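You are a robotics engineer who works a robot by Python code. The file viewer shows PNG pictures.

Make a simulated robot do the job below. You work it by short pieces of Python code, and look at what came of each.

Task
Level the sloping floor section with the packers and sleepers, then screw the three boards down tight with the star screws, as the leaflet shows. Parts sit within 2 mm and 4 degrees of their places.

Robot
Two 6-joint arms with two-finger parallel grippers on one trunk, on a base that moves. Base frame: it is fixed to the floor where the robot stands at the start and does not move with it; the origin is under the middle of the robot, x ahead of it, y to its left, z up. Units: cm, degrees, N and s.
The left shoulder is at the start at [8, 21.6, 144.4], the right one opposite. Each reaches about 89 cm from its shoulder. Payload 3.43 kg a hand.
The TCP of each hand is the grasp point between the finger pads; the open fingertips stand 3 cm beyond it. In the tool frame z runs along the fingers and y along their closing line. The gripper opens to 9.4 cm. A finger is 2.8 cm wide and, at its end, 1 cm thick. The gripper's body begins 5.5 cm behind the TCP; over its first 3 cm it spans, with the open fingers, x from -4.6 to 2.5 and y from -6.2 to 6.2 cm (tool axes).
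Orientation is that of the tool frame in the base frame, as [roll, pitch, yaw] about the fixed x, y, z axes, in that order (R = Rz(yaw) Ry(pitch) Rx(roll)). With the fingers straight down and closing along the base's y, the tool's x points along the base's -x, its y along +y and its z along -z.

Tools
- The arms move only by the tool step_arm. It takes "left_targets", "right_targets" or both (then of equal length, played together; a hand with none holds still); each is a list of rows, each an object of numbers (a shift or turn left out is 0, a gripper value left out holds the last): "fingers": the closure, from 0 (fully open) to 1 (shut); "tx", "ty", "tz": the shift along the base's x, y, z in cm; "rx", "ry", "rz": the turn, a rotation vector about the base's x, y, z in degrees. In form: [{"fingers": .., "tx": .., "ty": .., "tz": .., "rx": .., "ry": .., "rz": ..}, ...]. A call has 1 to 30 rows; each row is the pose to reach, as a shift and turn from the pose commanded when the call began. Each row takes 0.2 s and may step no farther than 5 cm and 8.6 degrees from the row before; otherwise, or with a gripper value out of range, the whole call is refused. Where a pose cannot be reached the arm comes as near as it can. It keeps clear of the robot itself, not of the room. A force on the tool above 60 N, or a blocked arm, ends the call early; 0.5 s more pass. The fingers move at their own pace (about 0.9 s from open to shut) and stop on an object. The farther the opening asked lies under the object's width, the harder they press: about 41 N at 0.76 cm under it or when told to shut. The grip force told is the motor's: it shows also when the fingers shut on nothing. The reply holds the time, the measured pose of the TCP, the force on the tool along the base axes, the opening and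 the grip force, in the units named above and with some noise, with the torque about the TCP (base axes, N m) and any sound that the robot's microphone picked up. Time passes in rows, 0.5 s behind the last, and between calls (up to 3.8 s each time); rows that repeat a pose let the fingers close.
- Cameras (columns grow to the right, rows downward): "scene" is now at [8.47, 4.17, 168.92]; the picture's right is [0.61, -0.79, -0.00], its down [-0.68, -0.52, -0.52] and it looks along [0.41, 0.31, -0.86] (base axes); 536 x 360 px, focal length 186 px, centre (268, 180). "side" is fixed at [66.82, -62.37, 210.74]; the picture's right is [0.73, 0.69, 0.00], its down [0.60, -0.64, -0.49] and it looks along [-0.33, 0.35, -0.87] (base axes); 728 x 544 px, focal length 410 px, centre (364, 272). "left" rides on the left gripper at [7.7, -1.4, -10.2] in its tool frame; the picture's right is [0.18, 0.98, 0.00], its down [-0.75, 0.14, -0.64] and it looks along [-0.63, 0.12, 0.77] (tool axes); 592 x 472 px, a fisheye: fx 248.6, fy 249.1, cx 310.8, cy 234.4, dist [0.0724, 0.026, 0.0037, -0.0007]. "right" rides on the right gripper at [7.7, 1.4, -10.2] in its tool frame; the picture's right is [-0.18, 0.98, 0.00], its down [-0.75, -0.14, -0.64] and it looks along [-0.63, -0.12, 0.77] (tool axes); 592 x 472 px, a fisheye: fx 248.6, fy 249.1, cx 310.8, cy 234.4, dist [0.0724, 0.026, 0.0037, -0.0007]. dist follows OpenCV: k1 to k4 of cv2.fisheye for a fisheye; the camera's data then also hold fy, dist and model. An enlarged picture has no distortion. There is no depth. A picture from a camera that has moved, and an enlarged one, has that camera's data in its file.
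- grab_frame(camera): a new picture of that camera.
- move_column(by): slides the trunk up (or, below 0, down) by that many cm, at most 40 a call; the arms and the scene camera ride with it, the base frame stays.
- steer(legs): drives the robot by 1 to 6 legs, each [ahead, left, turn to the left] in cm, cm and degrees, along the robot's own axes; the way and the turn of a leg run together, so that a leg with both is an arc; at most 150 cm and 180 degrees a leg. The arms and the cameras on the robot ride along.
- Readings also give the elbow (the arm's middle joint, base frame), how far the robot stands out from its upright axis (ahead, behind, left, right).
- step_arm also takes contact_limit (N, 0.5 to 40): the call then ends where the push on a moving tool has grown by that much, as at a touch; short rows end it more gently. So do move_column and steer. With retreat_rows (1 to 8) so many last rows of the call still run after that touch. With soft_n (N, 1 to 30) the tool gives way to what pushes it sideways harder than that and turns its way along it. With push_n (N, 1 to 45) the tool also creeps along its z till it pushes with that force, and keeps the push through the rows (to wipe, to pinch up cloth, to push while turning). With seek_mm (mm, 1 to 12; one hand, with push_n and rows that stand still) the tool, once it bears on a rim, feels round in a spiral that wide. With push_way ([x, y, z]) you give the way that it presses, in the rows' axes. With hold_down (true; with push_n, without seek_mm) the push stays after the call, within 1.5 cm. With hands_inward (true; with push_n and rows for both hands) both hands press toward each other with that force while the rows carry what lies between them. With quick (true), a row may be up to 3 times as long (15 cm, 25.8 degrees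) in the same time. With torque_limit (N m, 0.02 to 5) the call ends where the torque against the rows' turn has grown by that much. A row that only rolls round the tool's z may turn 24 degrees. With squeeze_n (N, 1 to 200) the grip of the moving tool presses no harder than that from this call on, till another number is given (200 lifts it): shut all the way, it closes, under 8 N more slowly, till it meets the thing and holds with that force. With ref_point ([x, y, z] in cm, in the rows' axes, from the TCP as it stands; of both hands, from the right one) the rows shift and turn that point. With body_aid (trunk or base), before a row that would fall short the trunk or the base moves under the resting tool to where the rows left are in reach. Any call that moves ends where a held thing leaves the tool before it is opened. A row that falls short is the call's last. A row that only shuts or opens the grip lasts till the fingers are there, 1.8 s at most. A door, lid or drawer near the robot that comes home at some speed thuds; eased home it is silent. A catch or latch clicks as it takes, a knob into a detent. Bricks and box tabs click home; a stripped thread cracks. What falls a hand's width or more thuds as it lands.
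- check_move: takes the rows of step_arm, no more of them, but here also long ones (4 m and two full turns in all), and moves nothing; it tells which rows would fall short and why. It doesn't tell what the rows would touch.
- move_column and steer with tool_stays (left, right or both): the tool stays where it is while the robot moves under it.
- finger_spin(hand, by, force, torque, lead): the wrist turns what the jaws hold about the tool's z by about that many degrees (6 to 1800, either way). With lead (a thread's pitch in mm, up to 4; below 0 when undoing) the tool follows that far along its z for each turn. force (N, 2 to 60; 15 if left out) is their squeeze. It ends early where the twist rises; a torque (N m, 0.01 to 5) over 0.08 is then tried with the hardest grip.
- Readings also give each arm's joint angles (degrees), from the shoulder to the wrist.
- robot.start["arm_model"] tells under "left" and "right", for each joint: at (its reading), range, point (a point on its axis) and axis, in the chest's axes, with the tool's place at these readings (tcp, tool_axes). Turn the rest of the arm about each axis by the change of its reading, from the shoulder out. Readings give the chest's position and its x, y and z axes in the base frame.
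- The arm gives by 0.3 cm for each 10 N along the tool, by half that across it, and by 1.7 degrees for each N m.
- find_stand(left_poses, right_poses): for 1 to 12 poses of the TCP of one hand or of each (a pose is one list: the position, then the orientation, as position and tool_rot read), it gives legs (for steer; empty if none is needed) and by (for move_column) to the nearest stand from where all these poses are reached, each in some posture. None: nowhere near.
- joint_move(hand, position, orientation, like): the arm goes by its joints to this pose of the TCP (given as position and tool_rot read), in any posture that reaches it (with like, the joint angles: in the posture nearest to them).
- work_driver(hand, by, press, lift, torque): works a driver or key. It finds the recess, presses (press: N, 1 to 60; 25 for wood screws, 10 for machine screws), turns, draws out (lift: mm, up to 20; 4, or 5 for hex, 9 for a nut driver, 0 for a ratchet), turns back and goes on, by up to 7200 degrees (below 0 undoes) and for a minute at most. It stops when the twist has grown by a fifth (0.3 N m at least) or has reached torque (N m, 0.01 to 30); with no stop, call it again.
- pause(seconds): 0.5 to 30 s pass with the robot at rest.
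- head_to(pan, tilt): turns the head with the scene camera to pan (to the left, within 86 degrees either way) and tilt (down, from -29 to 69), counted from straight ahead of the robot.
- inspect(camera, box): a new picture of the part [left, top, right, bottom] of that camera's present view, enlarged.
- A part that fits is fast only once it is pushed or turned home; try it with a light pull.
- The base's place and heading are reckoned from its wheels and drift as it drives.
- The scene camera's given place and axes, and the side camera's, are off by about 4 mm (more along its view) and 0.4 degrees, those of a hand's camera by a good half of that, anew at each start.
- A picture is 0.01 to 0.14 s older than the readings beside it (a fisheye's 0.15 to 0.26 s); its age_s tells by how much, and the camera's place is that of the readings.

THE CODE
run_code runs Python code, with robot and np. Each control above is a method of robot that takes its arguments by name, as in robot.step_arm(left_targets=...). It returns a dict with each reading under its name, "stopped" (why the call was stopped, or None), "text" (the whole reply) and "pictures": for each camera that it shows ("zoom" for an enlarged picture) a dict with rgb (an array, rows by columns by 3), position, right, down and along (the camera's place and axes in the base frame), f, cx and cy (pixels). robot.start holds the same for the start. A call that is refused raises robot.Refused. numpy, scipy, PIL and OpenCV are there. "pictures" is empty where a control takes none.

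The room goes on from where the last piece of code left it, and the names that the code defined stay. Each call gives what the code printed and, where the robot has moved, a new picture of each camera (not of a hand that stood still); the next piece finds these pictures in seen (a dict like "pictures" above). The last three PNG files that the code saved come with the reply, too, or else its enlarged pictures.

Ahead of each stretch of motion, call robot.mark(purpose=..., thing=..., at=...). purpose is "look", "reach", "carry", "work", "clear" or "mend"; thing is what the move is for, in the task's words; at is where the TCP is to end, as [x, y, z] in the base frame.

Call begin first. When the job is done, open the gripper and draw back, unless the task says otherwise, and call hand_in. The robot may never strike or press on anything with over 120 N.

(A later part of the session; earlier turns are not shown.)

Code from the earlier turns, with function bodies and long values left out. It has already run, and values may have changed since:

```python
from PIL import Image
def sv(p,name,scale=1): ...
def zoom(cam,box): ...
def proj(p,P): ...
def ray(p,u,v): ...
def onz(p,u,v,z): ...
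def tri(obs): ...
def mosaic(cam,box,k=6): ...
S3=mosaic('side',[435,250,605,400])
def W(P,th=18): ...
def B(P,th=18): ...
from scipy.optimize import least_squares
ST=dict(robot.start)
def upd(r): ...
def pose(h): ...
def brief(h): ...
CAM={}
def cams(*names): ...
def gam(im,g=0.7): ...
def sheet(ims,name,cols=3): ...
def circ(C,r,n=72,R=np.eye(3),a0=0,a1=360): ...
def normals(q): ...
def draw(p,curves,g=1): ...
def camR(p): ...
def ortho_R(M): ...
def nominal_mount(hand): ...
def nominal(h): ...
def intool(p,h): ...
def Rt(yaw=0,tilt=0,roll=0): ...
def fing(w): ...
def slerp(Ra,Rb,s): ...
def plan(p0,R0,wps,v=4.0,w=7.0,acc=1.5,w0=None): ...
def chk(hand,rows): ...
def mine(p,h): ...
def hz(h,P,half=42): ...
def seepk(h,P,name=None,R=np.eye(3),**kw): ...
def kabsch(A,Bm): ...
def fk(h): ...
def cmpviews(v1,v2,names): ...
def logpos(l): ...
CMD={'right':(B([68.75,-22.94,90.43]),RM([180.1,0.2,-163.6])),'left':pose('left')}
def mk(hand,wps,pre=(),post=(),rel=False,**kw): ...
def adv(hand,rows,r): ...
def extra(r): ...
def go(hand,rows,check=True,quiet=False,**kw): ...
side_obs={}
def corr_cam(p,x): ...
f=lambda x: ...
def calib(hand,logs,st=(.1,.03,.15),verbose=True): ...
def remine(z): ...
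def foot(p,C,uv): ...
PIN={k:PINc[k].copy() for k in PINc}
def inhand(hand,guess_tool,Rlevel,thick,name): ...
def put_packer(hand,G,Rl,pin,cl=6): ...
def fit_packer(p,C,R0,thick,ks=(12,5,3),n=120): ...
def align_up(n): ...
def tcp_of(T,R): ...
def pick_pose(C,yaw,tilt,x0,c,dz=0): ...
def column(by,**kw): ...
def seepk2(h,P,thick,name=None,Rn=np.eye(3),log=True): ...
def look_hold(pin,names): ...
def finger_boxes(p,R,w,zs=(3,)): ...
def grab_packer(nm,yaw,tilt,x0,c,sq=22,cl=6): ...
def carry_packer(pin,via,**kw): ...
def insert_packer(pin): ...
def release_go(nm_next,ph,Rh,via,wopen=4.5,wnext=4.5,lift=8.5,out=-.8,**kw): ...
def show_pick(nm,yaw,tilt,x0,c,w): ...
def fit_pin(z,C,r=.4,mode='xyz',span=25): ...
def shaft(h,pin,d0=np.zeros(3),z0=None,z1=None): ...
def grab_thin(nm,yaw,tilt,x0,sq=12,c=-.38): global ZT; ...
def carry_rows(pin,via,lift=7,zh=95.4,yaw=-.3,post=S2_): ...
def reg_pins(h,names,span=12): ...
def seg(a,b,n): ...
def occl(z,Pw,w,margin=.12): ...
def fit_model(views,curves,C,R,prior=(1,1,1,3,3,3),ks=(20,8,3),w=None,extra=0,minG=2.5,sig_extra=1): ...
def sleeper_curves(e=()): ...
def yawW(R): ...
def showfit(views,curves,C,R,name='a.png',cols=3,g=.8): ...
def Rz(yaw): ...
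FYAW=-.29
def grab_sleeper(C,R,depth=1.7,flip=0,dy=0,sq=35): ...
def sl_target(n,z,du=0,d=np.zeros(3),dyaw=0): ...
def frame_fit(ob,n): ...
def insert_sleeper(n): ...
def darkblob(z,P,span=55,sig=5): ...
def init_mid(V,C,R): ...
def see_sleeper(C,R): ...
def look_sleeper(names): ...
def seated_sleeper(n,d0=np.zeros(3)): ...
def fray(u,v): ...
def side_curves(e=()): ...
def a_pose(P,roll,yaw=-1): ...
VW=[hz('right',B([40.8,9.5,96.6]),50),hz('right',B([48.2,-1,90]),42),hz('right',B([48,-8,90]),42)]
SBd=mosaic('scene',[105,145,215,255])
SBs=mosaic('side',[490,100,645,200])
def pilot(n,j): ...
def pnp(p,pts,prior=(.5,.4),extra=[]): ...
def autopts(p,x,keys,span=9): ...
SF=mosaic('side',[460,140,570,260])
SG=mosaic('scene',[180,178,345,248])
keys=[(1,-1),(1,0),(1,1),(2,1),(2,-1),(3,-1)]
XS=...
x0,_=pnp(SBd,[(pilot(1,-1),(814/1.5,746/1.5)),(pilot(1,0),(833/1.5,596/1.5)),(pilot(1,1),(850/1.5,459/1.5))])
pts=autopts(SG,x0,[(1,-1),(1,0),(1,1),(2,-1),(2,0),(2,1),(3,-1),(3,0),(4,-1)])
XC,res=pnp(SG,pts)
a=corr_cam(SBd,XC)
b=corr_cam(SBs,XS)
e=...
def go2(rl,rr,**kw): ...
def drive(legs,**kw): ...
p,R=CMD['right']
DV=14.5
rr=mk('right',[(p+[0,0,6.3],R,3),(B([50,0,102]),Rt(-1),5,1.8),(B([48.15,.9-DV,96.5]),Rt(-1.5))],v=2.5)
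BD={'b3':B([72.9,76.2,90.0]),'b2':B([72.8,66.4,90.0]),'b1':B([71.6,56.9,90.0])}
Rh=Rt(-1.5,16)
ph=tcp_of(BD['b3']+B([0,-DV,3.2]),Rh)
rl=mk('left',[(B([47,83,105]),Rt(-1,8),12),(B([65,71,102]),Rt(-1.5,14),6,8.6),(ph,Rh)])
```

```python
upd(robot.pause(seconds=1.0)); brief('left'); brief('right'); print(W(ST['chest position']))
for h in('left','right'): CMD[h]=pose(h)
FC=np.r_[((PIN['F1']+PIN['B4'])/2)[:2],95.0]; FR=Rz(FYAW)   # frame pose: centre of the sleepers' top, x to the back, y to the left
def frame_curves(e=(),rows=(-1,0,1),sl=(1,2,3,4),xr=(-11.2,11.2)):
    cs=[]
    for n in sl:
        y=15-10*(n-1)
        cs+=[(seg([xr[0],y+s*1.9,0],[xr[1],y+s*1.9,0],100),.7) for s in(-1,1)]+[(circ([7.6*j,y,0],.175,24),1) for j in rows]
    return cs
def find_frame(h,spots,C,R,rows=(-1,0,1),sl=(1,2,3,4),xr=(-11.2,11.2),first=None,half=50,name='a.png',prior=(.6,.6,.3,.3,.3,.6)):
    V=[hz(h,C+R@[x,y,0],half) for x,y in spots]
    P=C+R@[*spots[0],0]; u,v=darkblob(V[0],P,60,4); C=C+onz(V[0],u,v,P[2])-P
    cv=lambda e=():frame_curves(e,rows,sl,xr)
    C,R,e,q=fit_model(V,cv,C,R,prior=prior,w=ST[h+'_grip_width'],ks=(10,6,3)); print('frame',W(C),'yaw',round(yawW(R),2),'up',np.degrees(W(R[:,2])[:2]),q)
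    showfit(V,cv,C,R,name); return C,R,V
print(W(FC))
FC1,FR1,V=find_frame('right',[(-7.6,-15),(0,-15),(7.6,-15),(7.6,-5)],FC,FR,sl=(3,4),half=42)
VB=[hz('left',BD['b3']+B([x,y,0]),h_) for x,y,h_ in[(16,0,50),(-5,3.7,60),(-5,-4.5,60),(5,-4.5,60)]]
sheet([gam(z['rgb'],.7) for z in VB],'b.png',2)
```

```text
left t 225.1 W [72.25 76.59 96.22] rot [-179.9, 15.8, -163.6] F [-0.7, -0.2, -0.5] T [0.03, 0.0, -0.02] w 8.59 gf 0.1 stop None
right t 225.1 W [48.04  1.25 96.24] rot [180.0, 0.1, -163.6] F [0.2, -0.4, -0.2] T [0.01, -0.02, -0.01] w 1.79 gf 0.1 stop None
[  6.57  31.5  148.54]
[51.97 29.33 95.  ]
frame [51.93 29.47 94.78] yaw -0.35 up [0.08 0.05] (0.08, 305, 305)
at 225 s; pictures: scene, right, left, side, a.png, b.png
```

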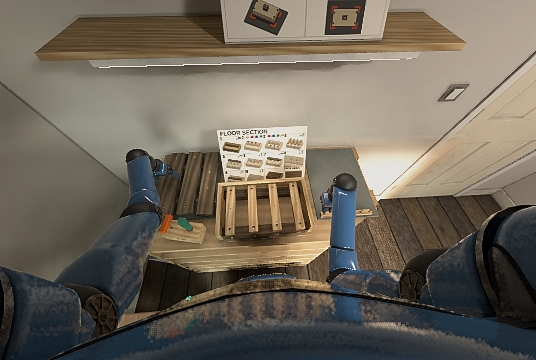

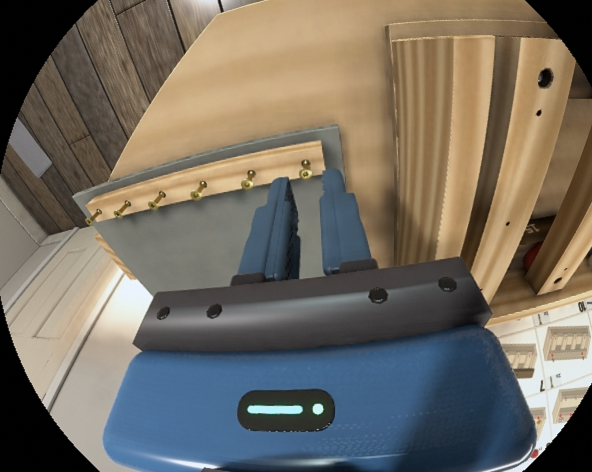

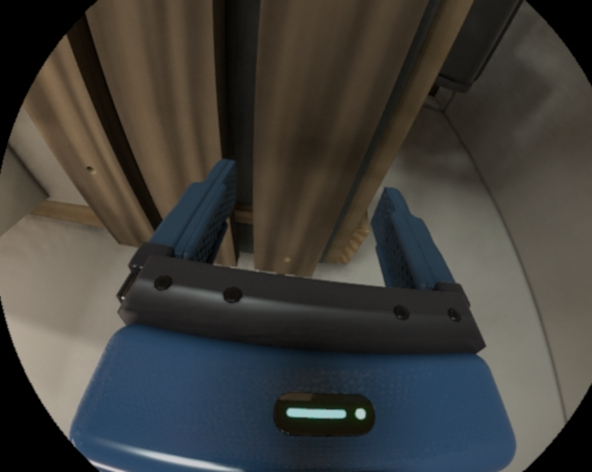

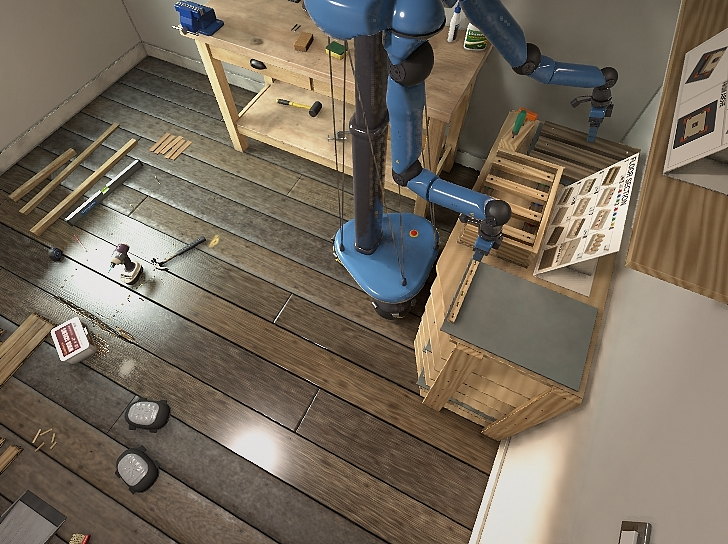

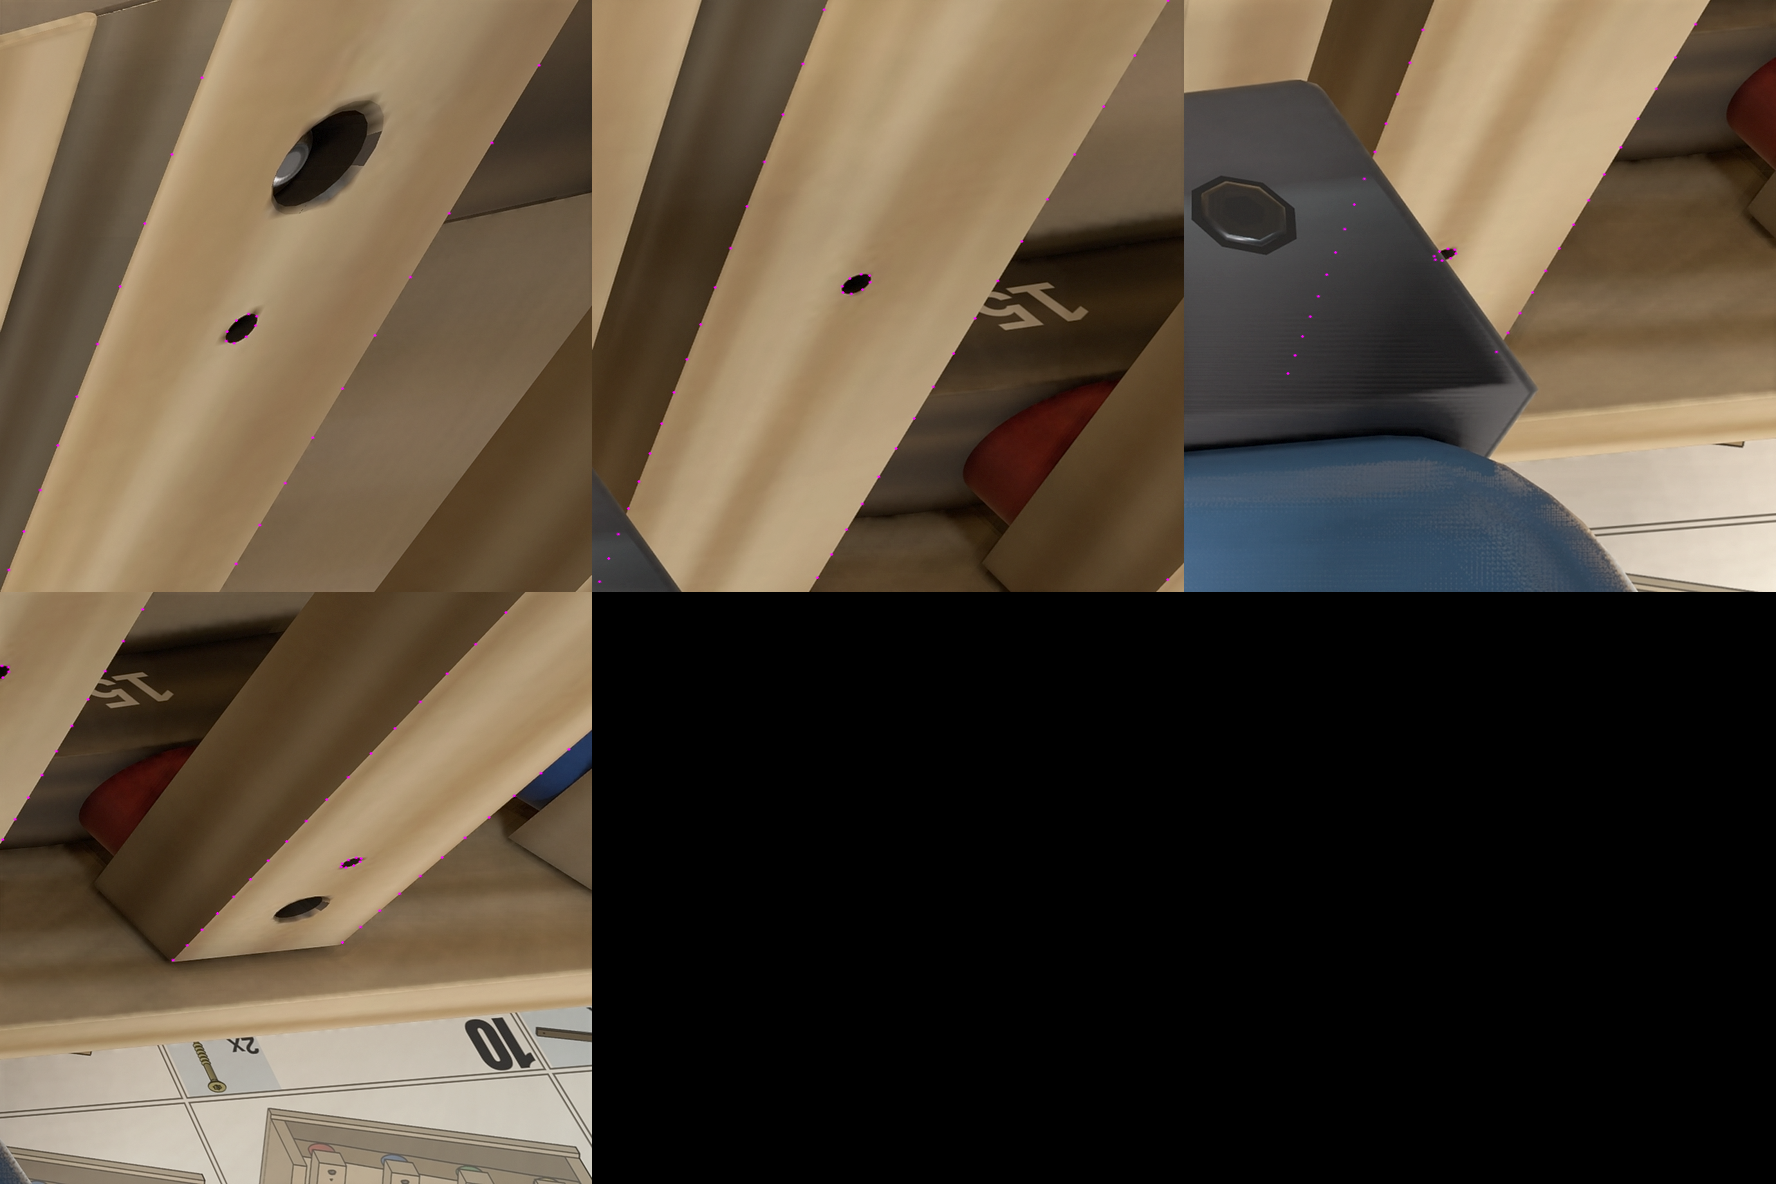

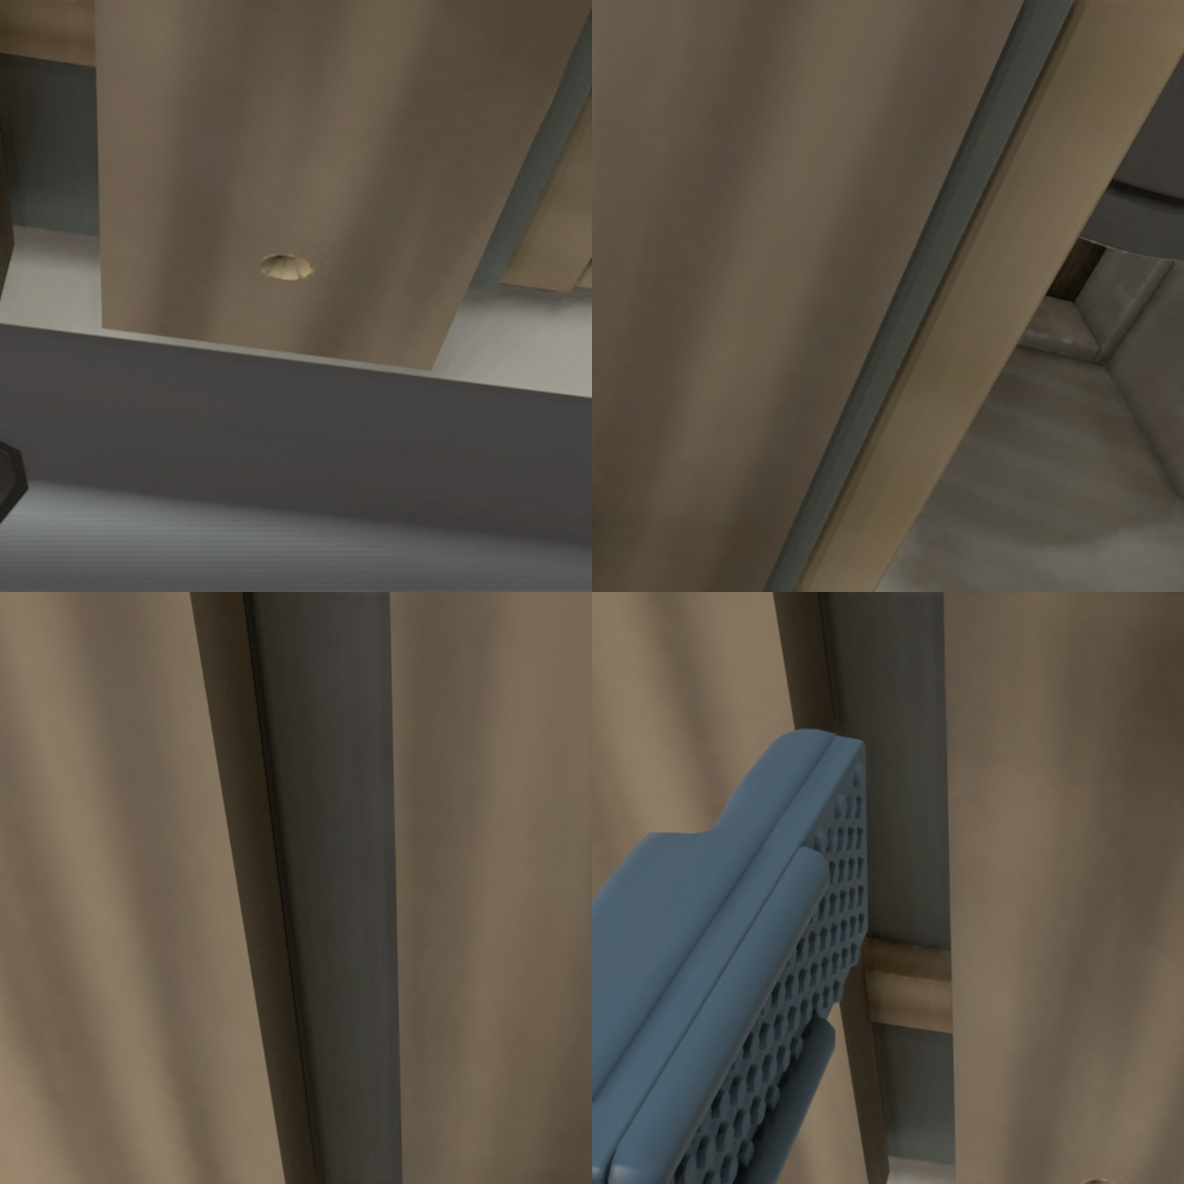

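```python
BO=dict(L=37.8,w=7.5,t=1.8,cs=.55)
def board_curves(e=(),hx=15):
    L=BO['L']/2+(e[0] if len(e) else 0); w=BO['w']/2+(e[1] if len(e)>1 else 0); cs=BO['cs']+(e[2] if len(e)>2 else 0)
    return [(seg([-18.6,s*w,0],[18.6,s*w,0],200),.7) for s in(-1,1)]+[(seg([s*L,-3.5,0],[s*L,3.5,0],50),1) for s in(-1,1)]+[(circ([s*hx,0,0],cs,30),1) for s in(-1,1)]
a=corr_cam(SBd,XC); b=corr_cam(SBs,XS)
for v in(a,b): v.pop('_f',None)
for nm,vs in [('b3',[a]),('b3',[b]),('b2',[a]),('b3',[a,b])]:
    C,R,e,q=fit_model(vs,board_curves,BD[nm],Rz(-1.5),prior=(1,1,.5,.3,.3,3),extra=3,ks=(6,3,2),minG=1.5); print(nm,len(vs),W(C),round(yawW(R),2),(2*e+[BO['L'],BO['w'],2*BO['cs']]).round(3),q)
showfit([a,b],board_curves,C,R,'a.png',2,.7)
def in_frame(p,C,R):
    q=dict(p); q['position']=R.T@(p['position']-C); q['right'],q['down'],q['along']=(R.T@camR(p)).T; q.pop('tcp',None); return q
w1=in_frame(VW[0],FC+B([-.02,.02,-.04]),FR); w2=in_frame(hz('right',FC1+FR1@[-10,-20,1.3],50),FC1,FR1)
sheet([w1['rgb'],w2['rgb']],'b.png')
```

```text
b3 1 [72.94 76.28 89.93] -1.74 [38.    7.57  1.11] (0.09, 512, 514)
b3 1 [72.8  76.17 89.9 ] -1.62 [38.06  7.51  1.11] (0.08, 468, 490)
b2 1 [72.73 66.31 90.01] -1.72 [37.97  7.57  1.03] (0.07, 534, 539)
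b3 2 [72.96 76.48 89.66] -1.82 [38.34  7.57  1.05] (0.14, 930, 967)
at 225 s; pictures: a.png, b.png
```

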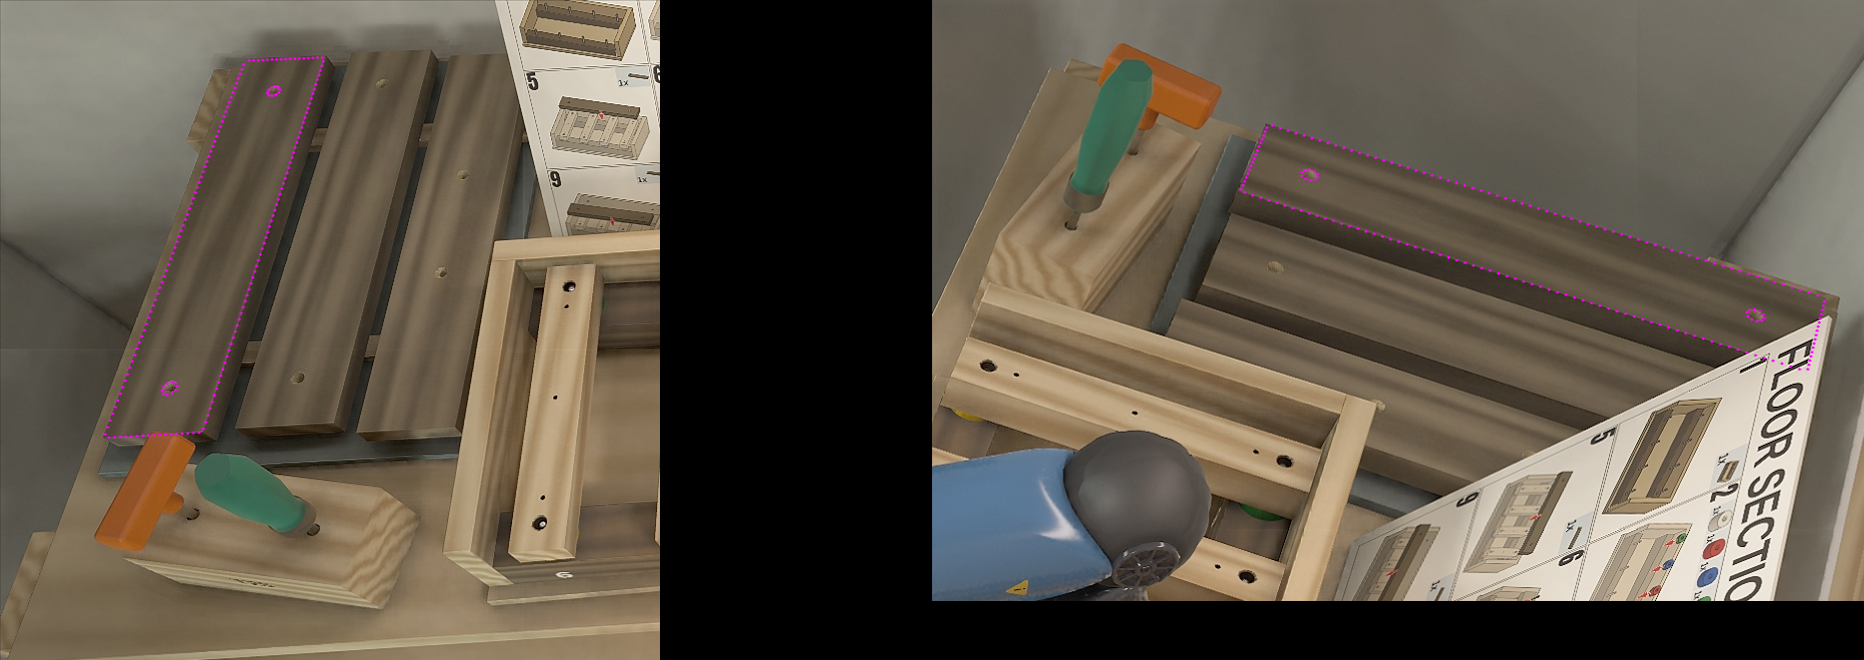

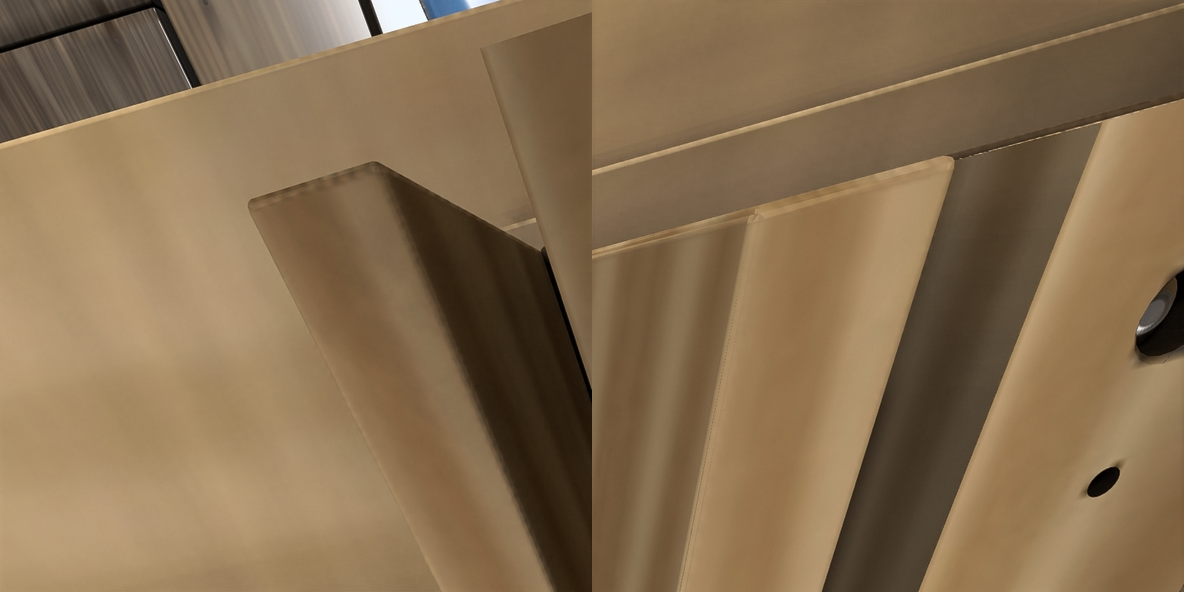

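```python
def yz_line(p,uv): d=ray(p,*uv); return p['position'][1:],d[1:]/np.linalg.norm(d[1:])
def isect(l1,l2):
    t=np.linalg.solve(np.stack([l1[1],-l2[1]],1),l2[0]-l1[0]); return l1[0]+t[0]*l1[1]
for a_,b_ in [((400,215),(952-592,167)),((553,590),(823-592,590))]: print('inner',isect(yz_line(w1,a_),yz_line(w2,b_)))
for a_,b_ in [((248,208),(750-592,230)),((440,590),(684-592,590))]: print('outer',isect(yz_line(w1,a_),yz_line(w2,b_)))
cams('scene'); SH=mosaic('scene',[210,172,320,245])
def wall_curves(e):
    yi,zt,xb=19.1+e[0],1.3+e[1],11.5+e[2]
    return frame_curves()+[(seg([-11,s*yi,zt],[11,s*yi,zt],100),1) for s in(-1,1)]+[(seg([xb,-18.5,zt],[xb,18.5,zt],100),1)]
Cs,Rs,e,q=fit_model([corr_cam(SH,XC)],lambda e=():frame_curves(),FC1,FR1,prior=(1,1,.5,.5,.5,1),ks=(8,4,2)); print(W(Cs),yawW(Rs),q)
SHc=in_frame(corr_cam(SH,XC),Cs,Rs); print(SHc['position'])
im=gam(SH['rgb'],.8); Image.fromarray(im).resize((im.shape[1]*3,im.shape[0]*3),Image.LANCZOS).save('a.png')
```

```text
inner [-19.18   1.18]
inner [-19.18   1.23]
outer [-21.02   1.18]
outer [-20.99   1.24]
[51.92 29.55 95.04] -0.26150960578175336 (0.13, 1086, 1086)
[-35.1    1.28  77.62]
at 225 s; pictures: a.png
```

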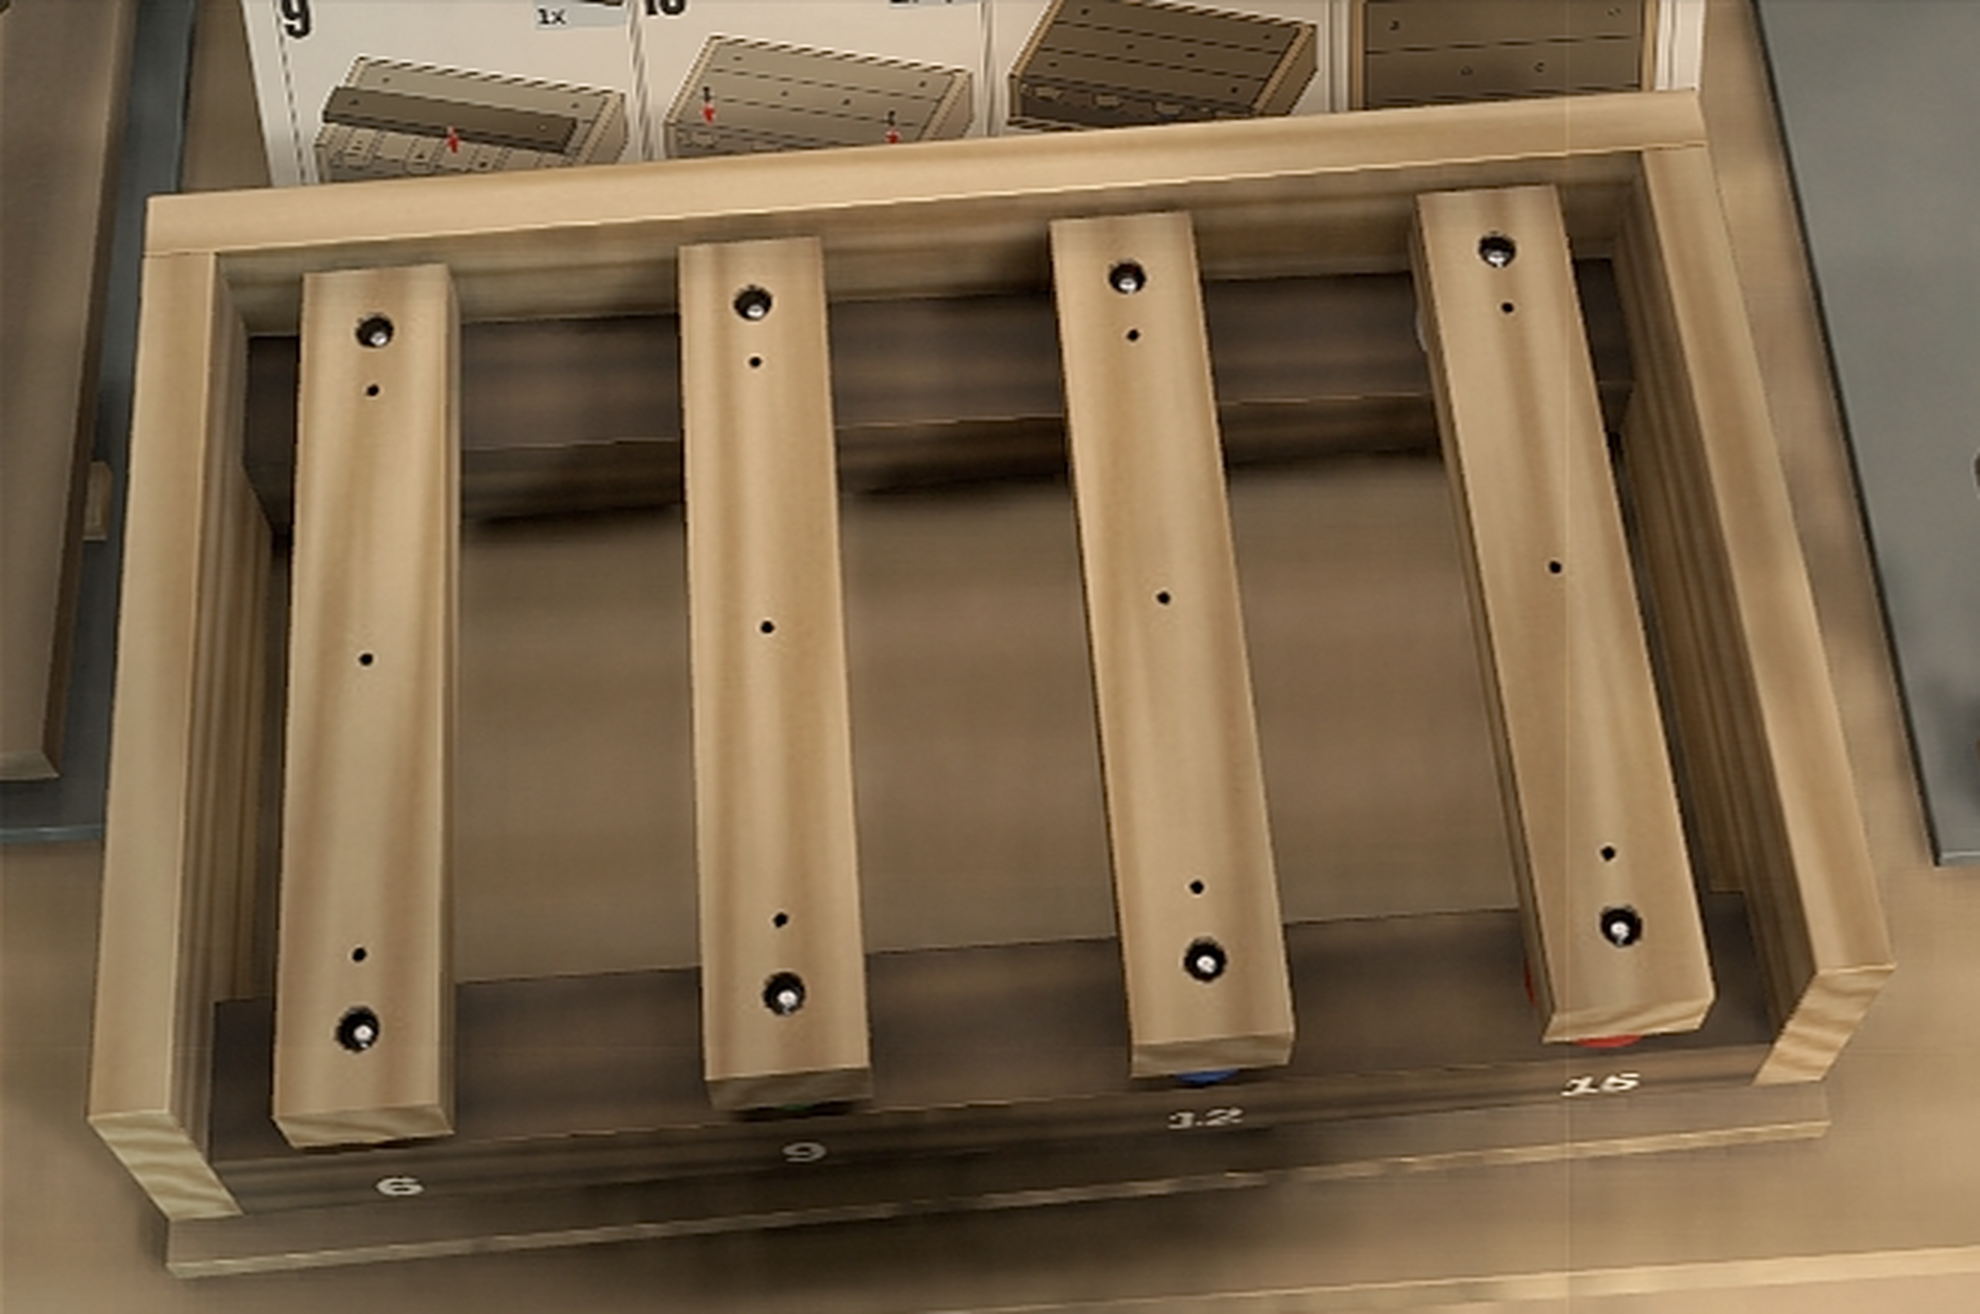

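```python
import inspect as _ins
cams('scene','side','left','right')
sheet([CAM['scene']['rgb'],CAM['left']['rgb'],CAM['side']['rgb'],CAM['right']['rgb']],'a.png',2)
brief('left');brief('right')
print({k:v for k,v in ST.items() if k not in('text',)})
```

```text
_tool_rot': [-179.9, 15.8, -163.6], 'left_ft_force': [-0.7, -0.2, -0.5], 'left_ft_torque': [0.03, 0.0, -0.02], 'left_grip_width': 8.59, 'left_grip_force': 0.1, 'left_joint angles': [24.4, 39.9, 0.0, 43.7, 7.4, -69.5, -27.7], 'left_elbow': [16.62, 72.65, 123.29], 'right_position': [45.3, 16.03, 96.24], 'right_tool_rot': [180.0, 0.1, -163.6], 'right_ft_force': [0.2, -0.4, -0.2], 'right_ft_torque': [0.01, -0.02, -0.01], 'right_grip_width': 1.79, 'right_grip_force': 0.1, 'right_joint angles': [14.7, -1.0, 0.0, 106.0, 0.1, -104.9, -13.1], 'right_elbow': [13.67, 14.22, 112.41], 'trunk travel left (down, up)': [-81.7, 2.3], 'robot x, y, heading': [-3.77, 31.95, 18.1], 'stands out': [68.6, 37.9, 50.8, 36.0], 'chest position': [-3.49, 31.99, 148.54], 'chest axes': [[0.9513, 0.3083, -0.0002], [-0.3083, 0.9513, 0.001], [0.0005, -0.0009, 1.0]], 'head pan, tilt': [-4.9, 58.0], 'pictures': {'scene': {'position': array([  8.47,   4.17, 168.92]), 'right': array([ 0.61, -0.79, -0.  ]), 'down': array([-0.68, -0.52, -0.52]), 'along': array([ 0.41,  0.31, -0.86]), 'f': 186.2, 'cx': 268.0, 'cy': 180.0, 'age_s': 0.04, 'rgb': array([[[134, 124, 111],
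        [135, 125, 111],
        [133, 124, 109],
        ...,
        [165, 153, 138],
        [166, 154, 139],
        [168, 154, 141]],

       [[134, 125, 111],
        [134, 125, 110],
        [133, 124, 110],
        ...,
        [167, 155, 140],
        [167, 155, 140],
        [168, 155, 141]],

       [[133, 125, 110],
        [133, 125, 110],
        [133, 124, 109],
        ...,
        [167, 155, 140],
        [167, 155, 140],
        [169, 156, 141]],

       ...,

       [[ 32,  42,  51],
        [ 32,  41,  50],
        [ 31,  40,  50],
        ...,
        [ 99,  80,  61],
        [ 97,  78,  59],
        [ 99,  80,  60]],

       [[ 31,  41,  50],
        [ 31,  41,  50],
        [ 32,  41,  50],
        ...,
        [ 95,  77,  59],
        [ 96,  78,  59],
        [ 98,  80,  60]],

       [[ 31,  41,  50],
        [ 30,  39,  50],
        [ 30,  39,  50],
        ...,
        [ 98,  81,  63],
        [ 92,  74,  56],
        [ 95,  78,  58]]], shape=(360, 536, 3), dtype=uint8)}, 'right': {'position': array([ 48.85, -36.92, 110.18]), 'right': array([0.18, 0.98, 0.  ]), 'down': array([ 0.75, -0.14,  0.64]), 'along': array([ 0.63, -0.12, -0.77]), 'f': 248.6, 'cx': 310.8, 'cy': 234.4, 'fy': 249.1, 'dist': array([ 0.07,  0.03,  0.  , -0.  ]), 'model': 'fisheye', 'age_s': 0.199, 'rgb': array([[[0, 0, 0],
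        [0, 0, 0],
        [1, 0, 1],
        ...,
        [0, 0, 0],
        [1, 0, 0],
        [0, 0, 0]],

       [[0, 0, 1],
        [0, 0, 0],
        [0, 0, 1],
        ...,
        [0, 0, 0],
        [0, 0, 0],
        [0, 0, 0]],

       [[2, 1, 2],
        [1, 1, 1],
        [0, 0, 0],
        ...,
        [0, 1, 0],
        [0, 1, 0],
        [0, 0, 0]],

       ...,

       [[0, 1, 1],
        [1, 1, 1],
        [2, 2, 1],
        ...,
        [0, 0, 0],
        [0, 0, 0],
        [0, 1, 0]],

       [[1, 1, 1],
        [0, 0, 0],
        [0, 0, 0],
        ...,
        [0, 0, 0],
        [0, 0, 0],
        [1, 1, 0]],

       [[1, 2, 0],
        [0, 0, 0],
        [0, 0, 0],
        ...,
        [0, 0, 0],
        [0, 0, 0],
        [2, 1, 0]]], shape=(472, 592, 3), dtype=uint8)}, 'left': {'position': array([ 37.9 ,  42.06, 110.27]), 'right': array([-0.18,  0.98,  0.  ]), 'down': array([0.75, 0.14, 0.64]), 'along': array([ 0.63,  0.12, -0.77]), 'f': 248.6, 'cx': 310.8, 'cy': 234.4, 'fy': 249.1, 'dist': array([ 0.07,  0.03,  0.  , -0.  ]), 'model': 'fisheye', 'age_s': 0.192, 'rgb': array([[[0, 0, 0],
        [0, 0, 1],
        [0, 0, 0],
        ...,
        [0, 0, 0],
        [0, 0, 0],
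        [0, 0, 0]],

       [[0, 0, 1],
        [0, 0, 0],
        [0, 0, 0],
        ...,
        [0, 0, 0],
        [1, 1, 1],
        [0, 0, 0]],

       [[0, 0, 0],
        [0, 0, 0],
        [0, 0, 0],
        ...,
        [1, 1, 1],
        [0, 1, 0],
        [0, 0, 0]],

       ...,

       [[0, 0, 0],
        [0, 1, 0],
        [0, 0, 0],
        ...,
        [1, 1, 1],
        [0, 1, 0],
        [0, 0, 0]],

       [[2, 2, 1],
        [0, 1, 0],
        [1, 2, 1],
        ...,
        [1, 1, 0],
        [1, 1, 1],
        [0, 0, 0]],

       [[0, 0, 0],
        [2, 2, 0],
        [0, 0, 0],
        ...,
        [2, 0, 1],
        [1, 0, 1],
        [0, 1, 2]]], shape=(472, 592, 3), dtype=uint8)}, 'side': {'position': array([ 66.82, -62.37, 210.74]), 'right': array([0.73, 0.69, 0.  ]), 'down': array([ 0.6 , -0.64, -0.49]), 'along': array([-0.33,  0.35, -0.87]), 'f': 409.9, 'cx': 364.0, 'cy': 272.0, 'age_s': 0.026, 'rgb': array([[[122, 111, 100],
        [122, 113, 100],
        [121, 112,  99],
        ...,
        [ 97,  78,  55],
        [ 95,  77,  53],
        [ 88,  70,  46]],

       [[122, 111,  99],
        [122, 111,  98],
        [121, 111,  98],
        ...,
        [ 94,  75,  53],
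        [ 94,  76,  53],
        [ 86,  67,  44]],

       [[123, 112,  99],
        [122, 111,  98],
        [122, 112,  99],
        ...,
        [ 94,  76,  53],
        [ 94,  76,  53],
        [ 84,  65,  43]],

       ...,

       [[119, 111, 105],
        [107,  99,  93],
        [ 94,  86,  80],
        ...,
        [160, 147, 133],
        [159, 146, 132],
        [160, 147, 133]],

       [[115, 107, 100],
        [116, 107, 101],
        [118, 109, 102],
        ...,
        [159, 146, 132],
        [158, 145, 132],
        [159, 146, 133]],

       [[117, 108, 100],
        [116, 106,  99],
        [119, 109, 103],
        ...,
        [159, 145, 132],
        [158, 145, 132],
        [158, 145, 132]]], shape=(544, 728, 3), dtype=uint8)}}, 'arm_model': {'left': {'at': [30.21, 15.33, 0.0, 99.76, 0.0, -115.09, -30.21], 'range': [[-107.0, 107.0], [-66.0, 124.0], [0.0, 0.0], [2.0, 147.0], [-164.0, 164.0], [-115.0, 115.0], [-172.0, 172.0]], 'point': [[7.96, 21.56, 10.21], [7.97, 21.56, 0.02], [10.45, 23.01, -10.46], [19.34, 28.18, -33.95], [28.65, 33.6, -32.99], [45.55, 43.44, -23.83], [45.55, 43.44, -30.83]], 'axis': [[-0.0002, 0.0, 1.0], [0.5032, -0.8642, 0.0001], [0.0, 0.0, 0.0], [0.5032, -0.8642, 0.0001], [-0.7826, -0.4557, -0.4242], [0.5032, -0.8642, 0.0001], [-0.0002, 0.0, 1.0]], 'slides': [False, False, False, False, False, False, False], 'tcp': [45.55, 43.44, -44.33], 'tool_axes': [[-1.0, -0.0001, -0.0002], [-0.0001, 1.0, 0.0], [0.0002, 0.0, -1.0]]}, 'right': {'at': [18.95, 27.64, 0.0, 80.8, 0.0, -108.44, -18.95], 'range': [[-107.0, 107.0], [-66.0, 124.0], [0.0, 0.0], [2.0, 147.0], [-164.0, 164.0], [-115.0, 115.0], [-172.0, 172.0]], 'point': [[7.96, -21.56, 10.21], [7.97, -21.56, 0.02], [12.74, -23.2, -9.61], [26.97, -28.09, -30.36], [37.2, -31.6, -30.66],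 [56.57, -38.25, -23.83], [56.57, -38.25, -30.83]], 'axis': [[0.0002, 0.0, -1.0], [-0.3248, -0.9458, -0.0001], [0.0, 0.0, 0.0], [-0.3248, -0.9458, -0.0001], [0.8972, -0.3081, 0.3164], [-0.3248, -0.9458, 0.0], [0.0002, 0.0, -1.0]], 'slides': [False, False, False, False, False, False, False], 'tcp': [56.58, -38.25, -44.33], 'tool_axes': [[-1.0, 0.0, -0.0002], [0.0, 1.0, 0.0], [0.0002, 0.0, -1.0]]}}, "left joints allow a turn about the tool's z of": [140.0, -200.0], 'stops so far': 1, 'stopped in leg 2': "the robot was blocked (the scanner: something stands in the base's way); the commanded pose is now the measured one", 'left_mean force': [-0.1, 0.01, 0.18], 'right_mean force': [0.22, 0.08, 0.02], "right joints allow a turn about the tool's z of": [180.0, -160.0], 'stopped in row 2 (right hand)': "the force on the tool changed by as much as was asked; the commanded pose now lies on the row's line, as far along as the tool got", 'stopped in row 7 (right hand)': "the force on the tool changed by as much as was asked; the commanded pose now lies on the row's line, as far along as the tool got", 'stopped in row 4 (right hand)': "the force on the tool changed by as much as was asked; the commanded pose now lies on the row's line, as far along as the tool got"}
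at 225 s; pictures: a.png
```

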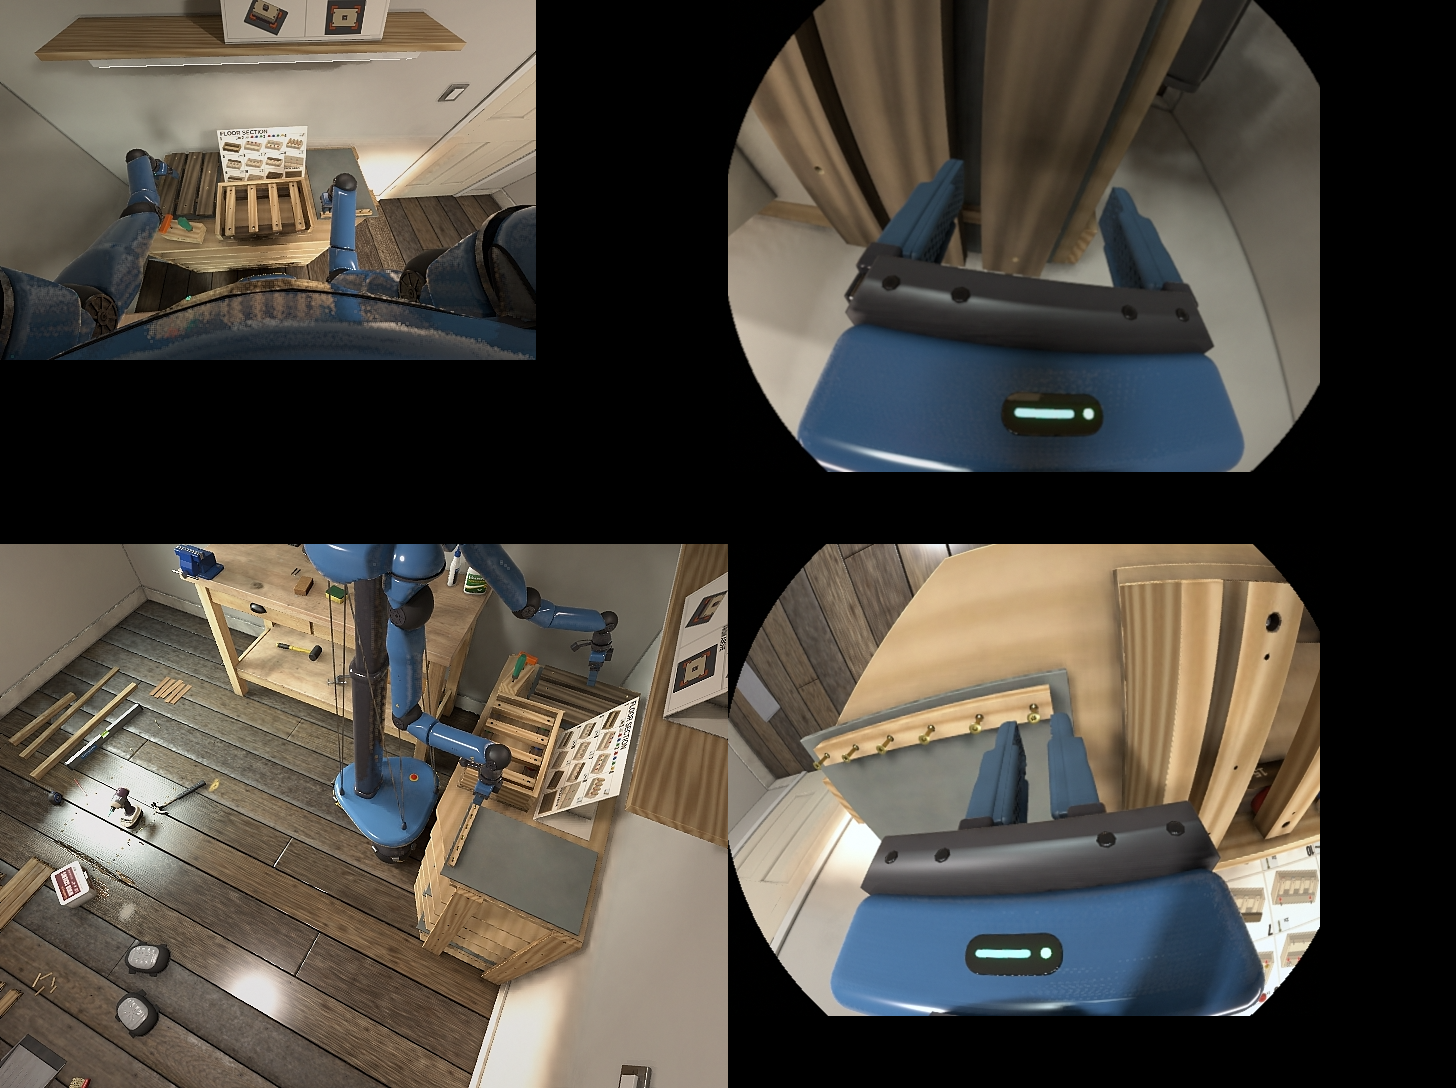

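```python
z=zoom('scene',[216,122,310,186]); sv(z,'a.png',2)
P=BD['b3']; Rb=Rz(-1.7)
VB=[hz('left',P+Rb@[x,y,0],half) for x,y,half in [(16,0,42),(3,-3,50),(3,3,50),(-8,0,70),(-15,0,50),(5,-12,60)]]
sheet([gam(v['rgb'],.7) for v in VB],'b.png',3)
```

```text
at 225 s; pictures: a.png, b.png
```

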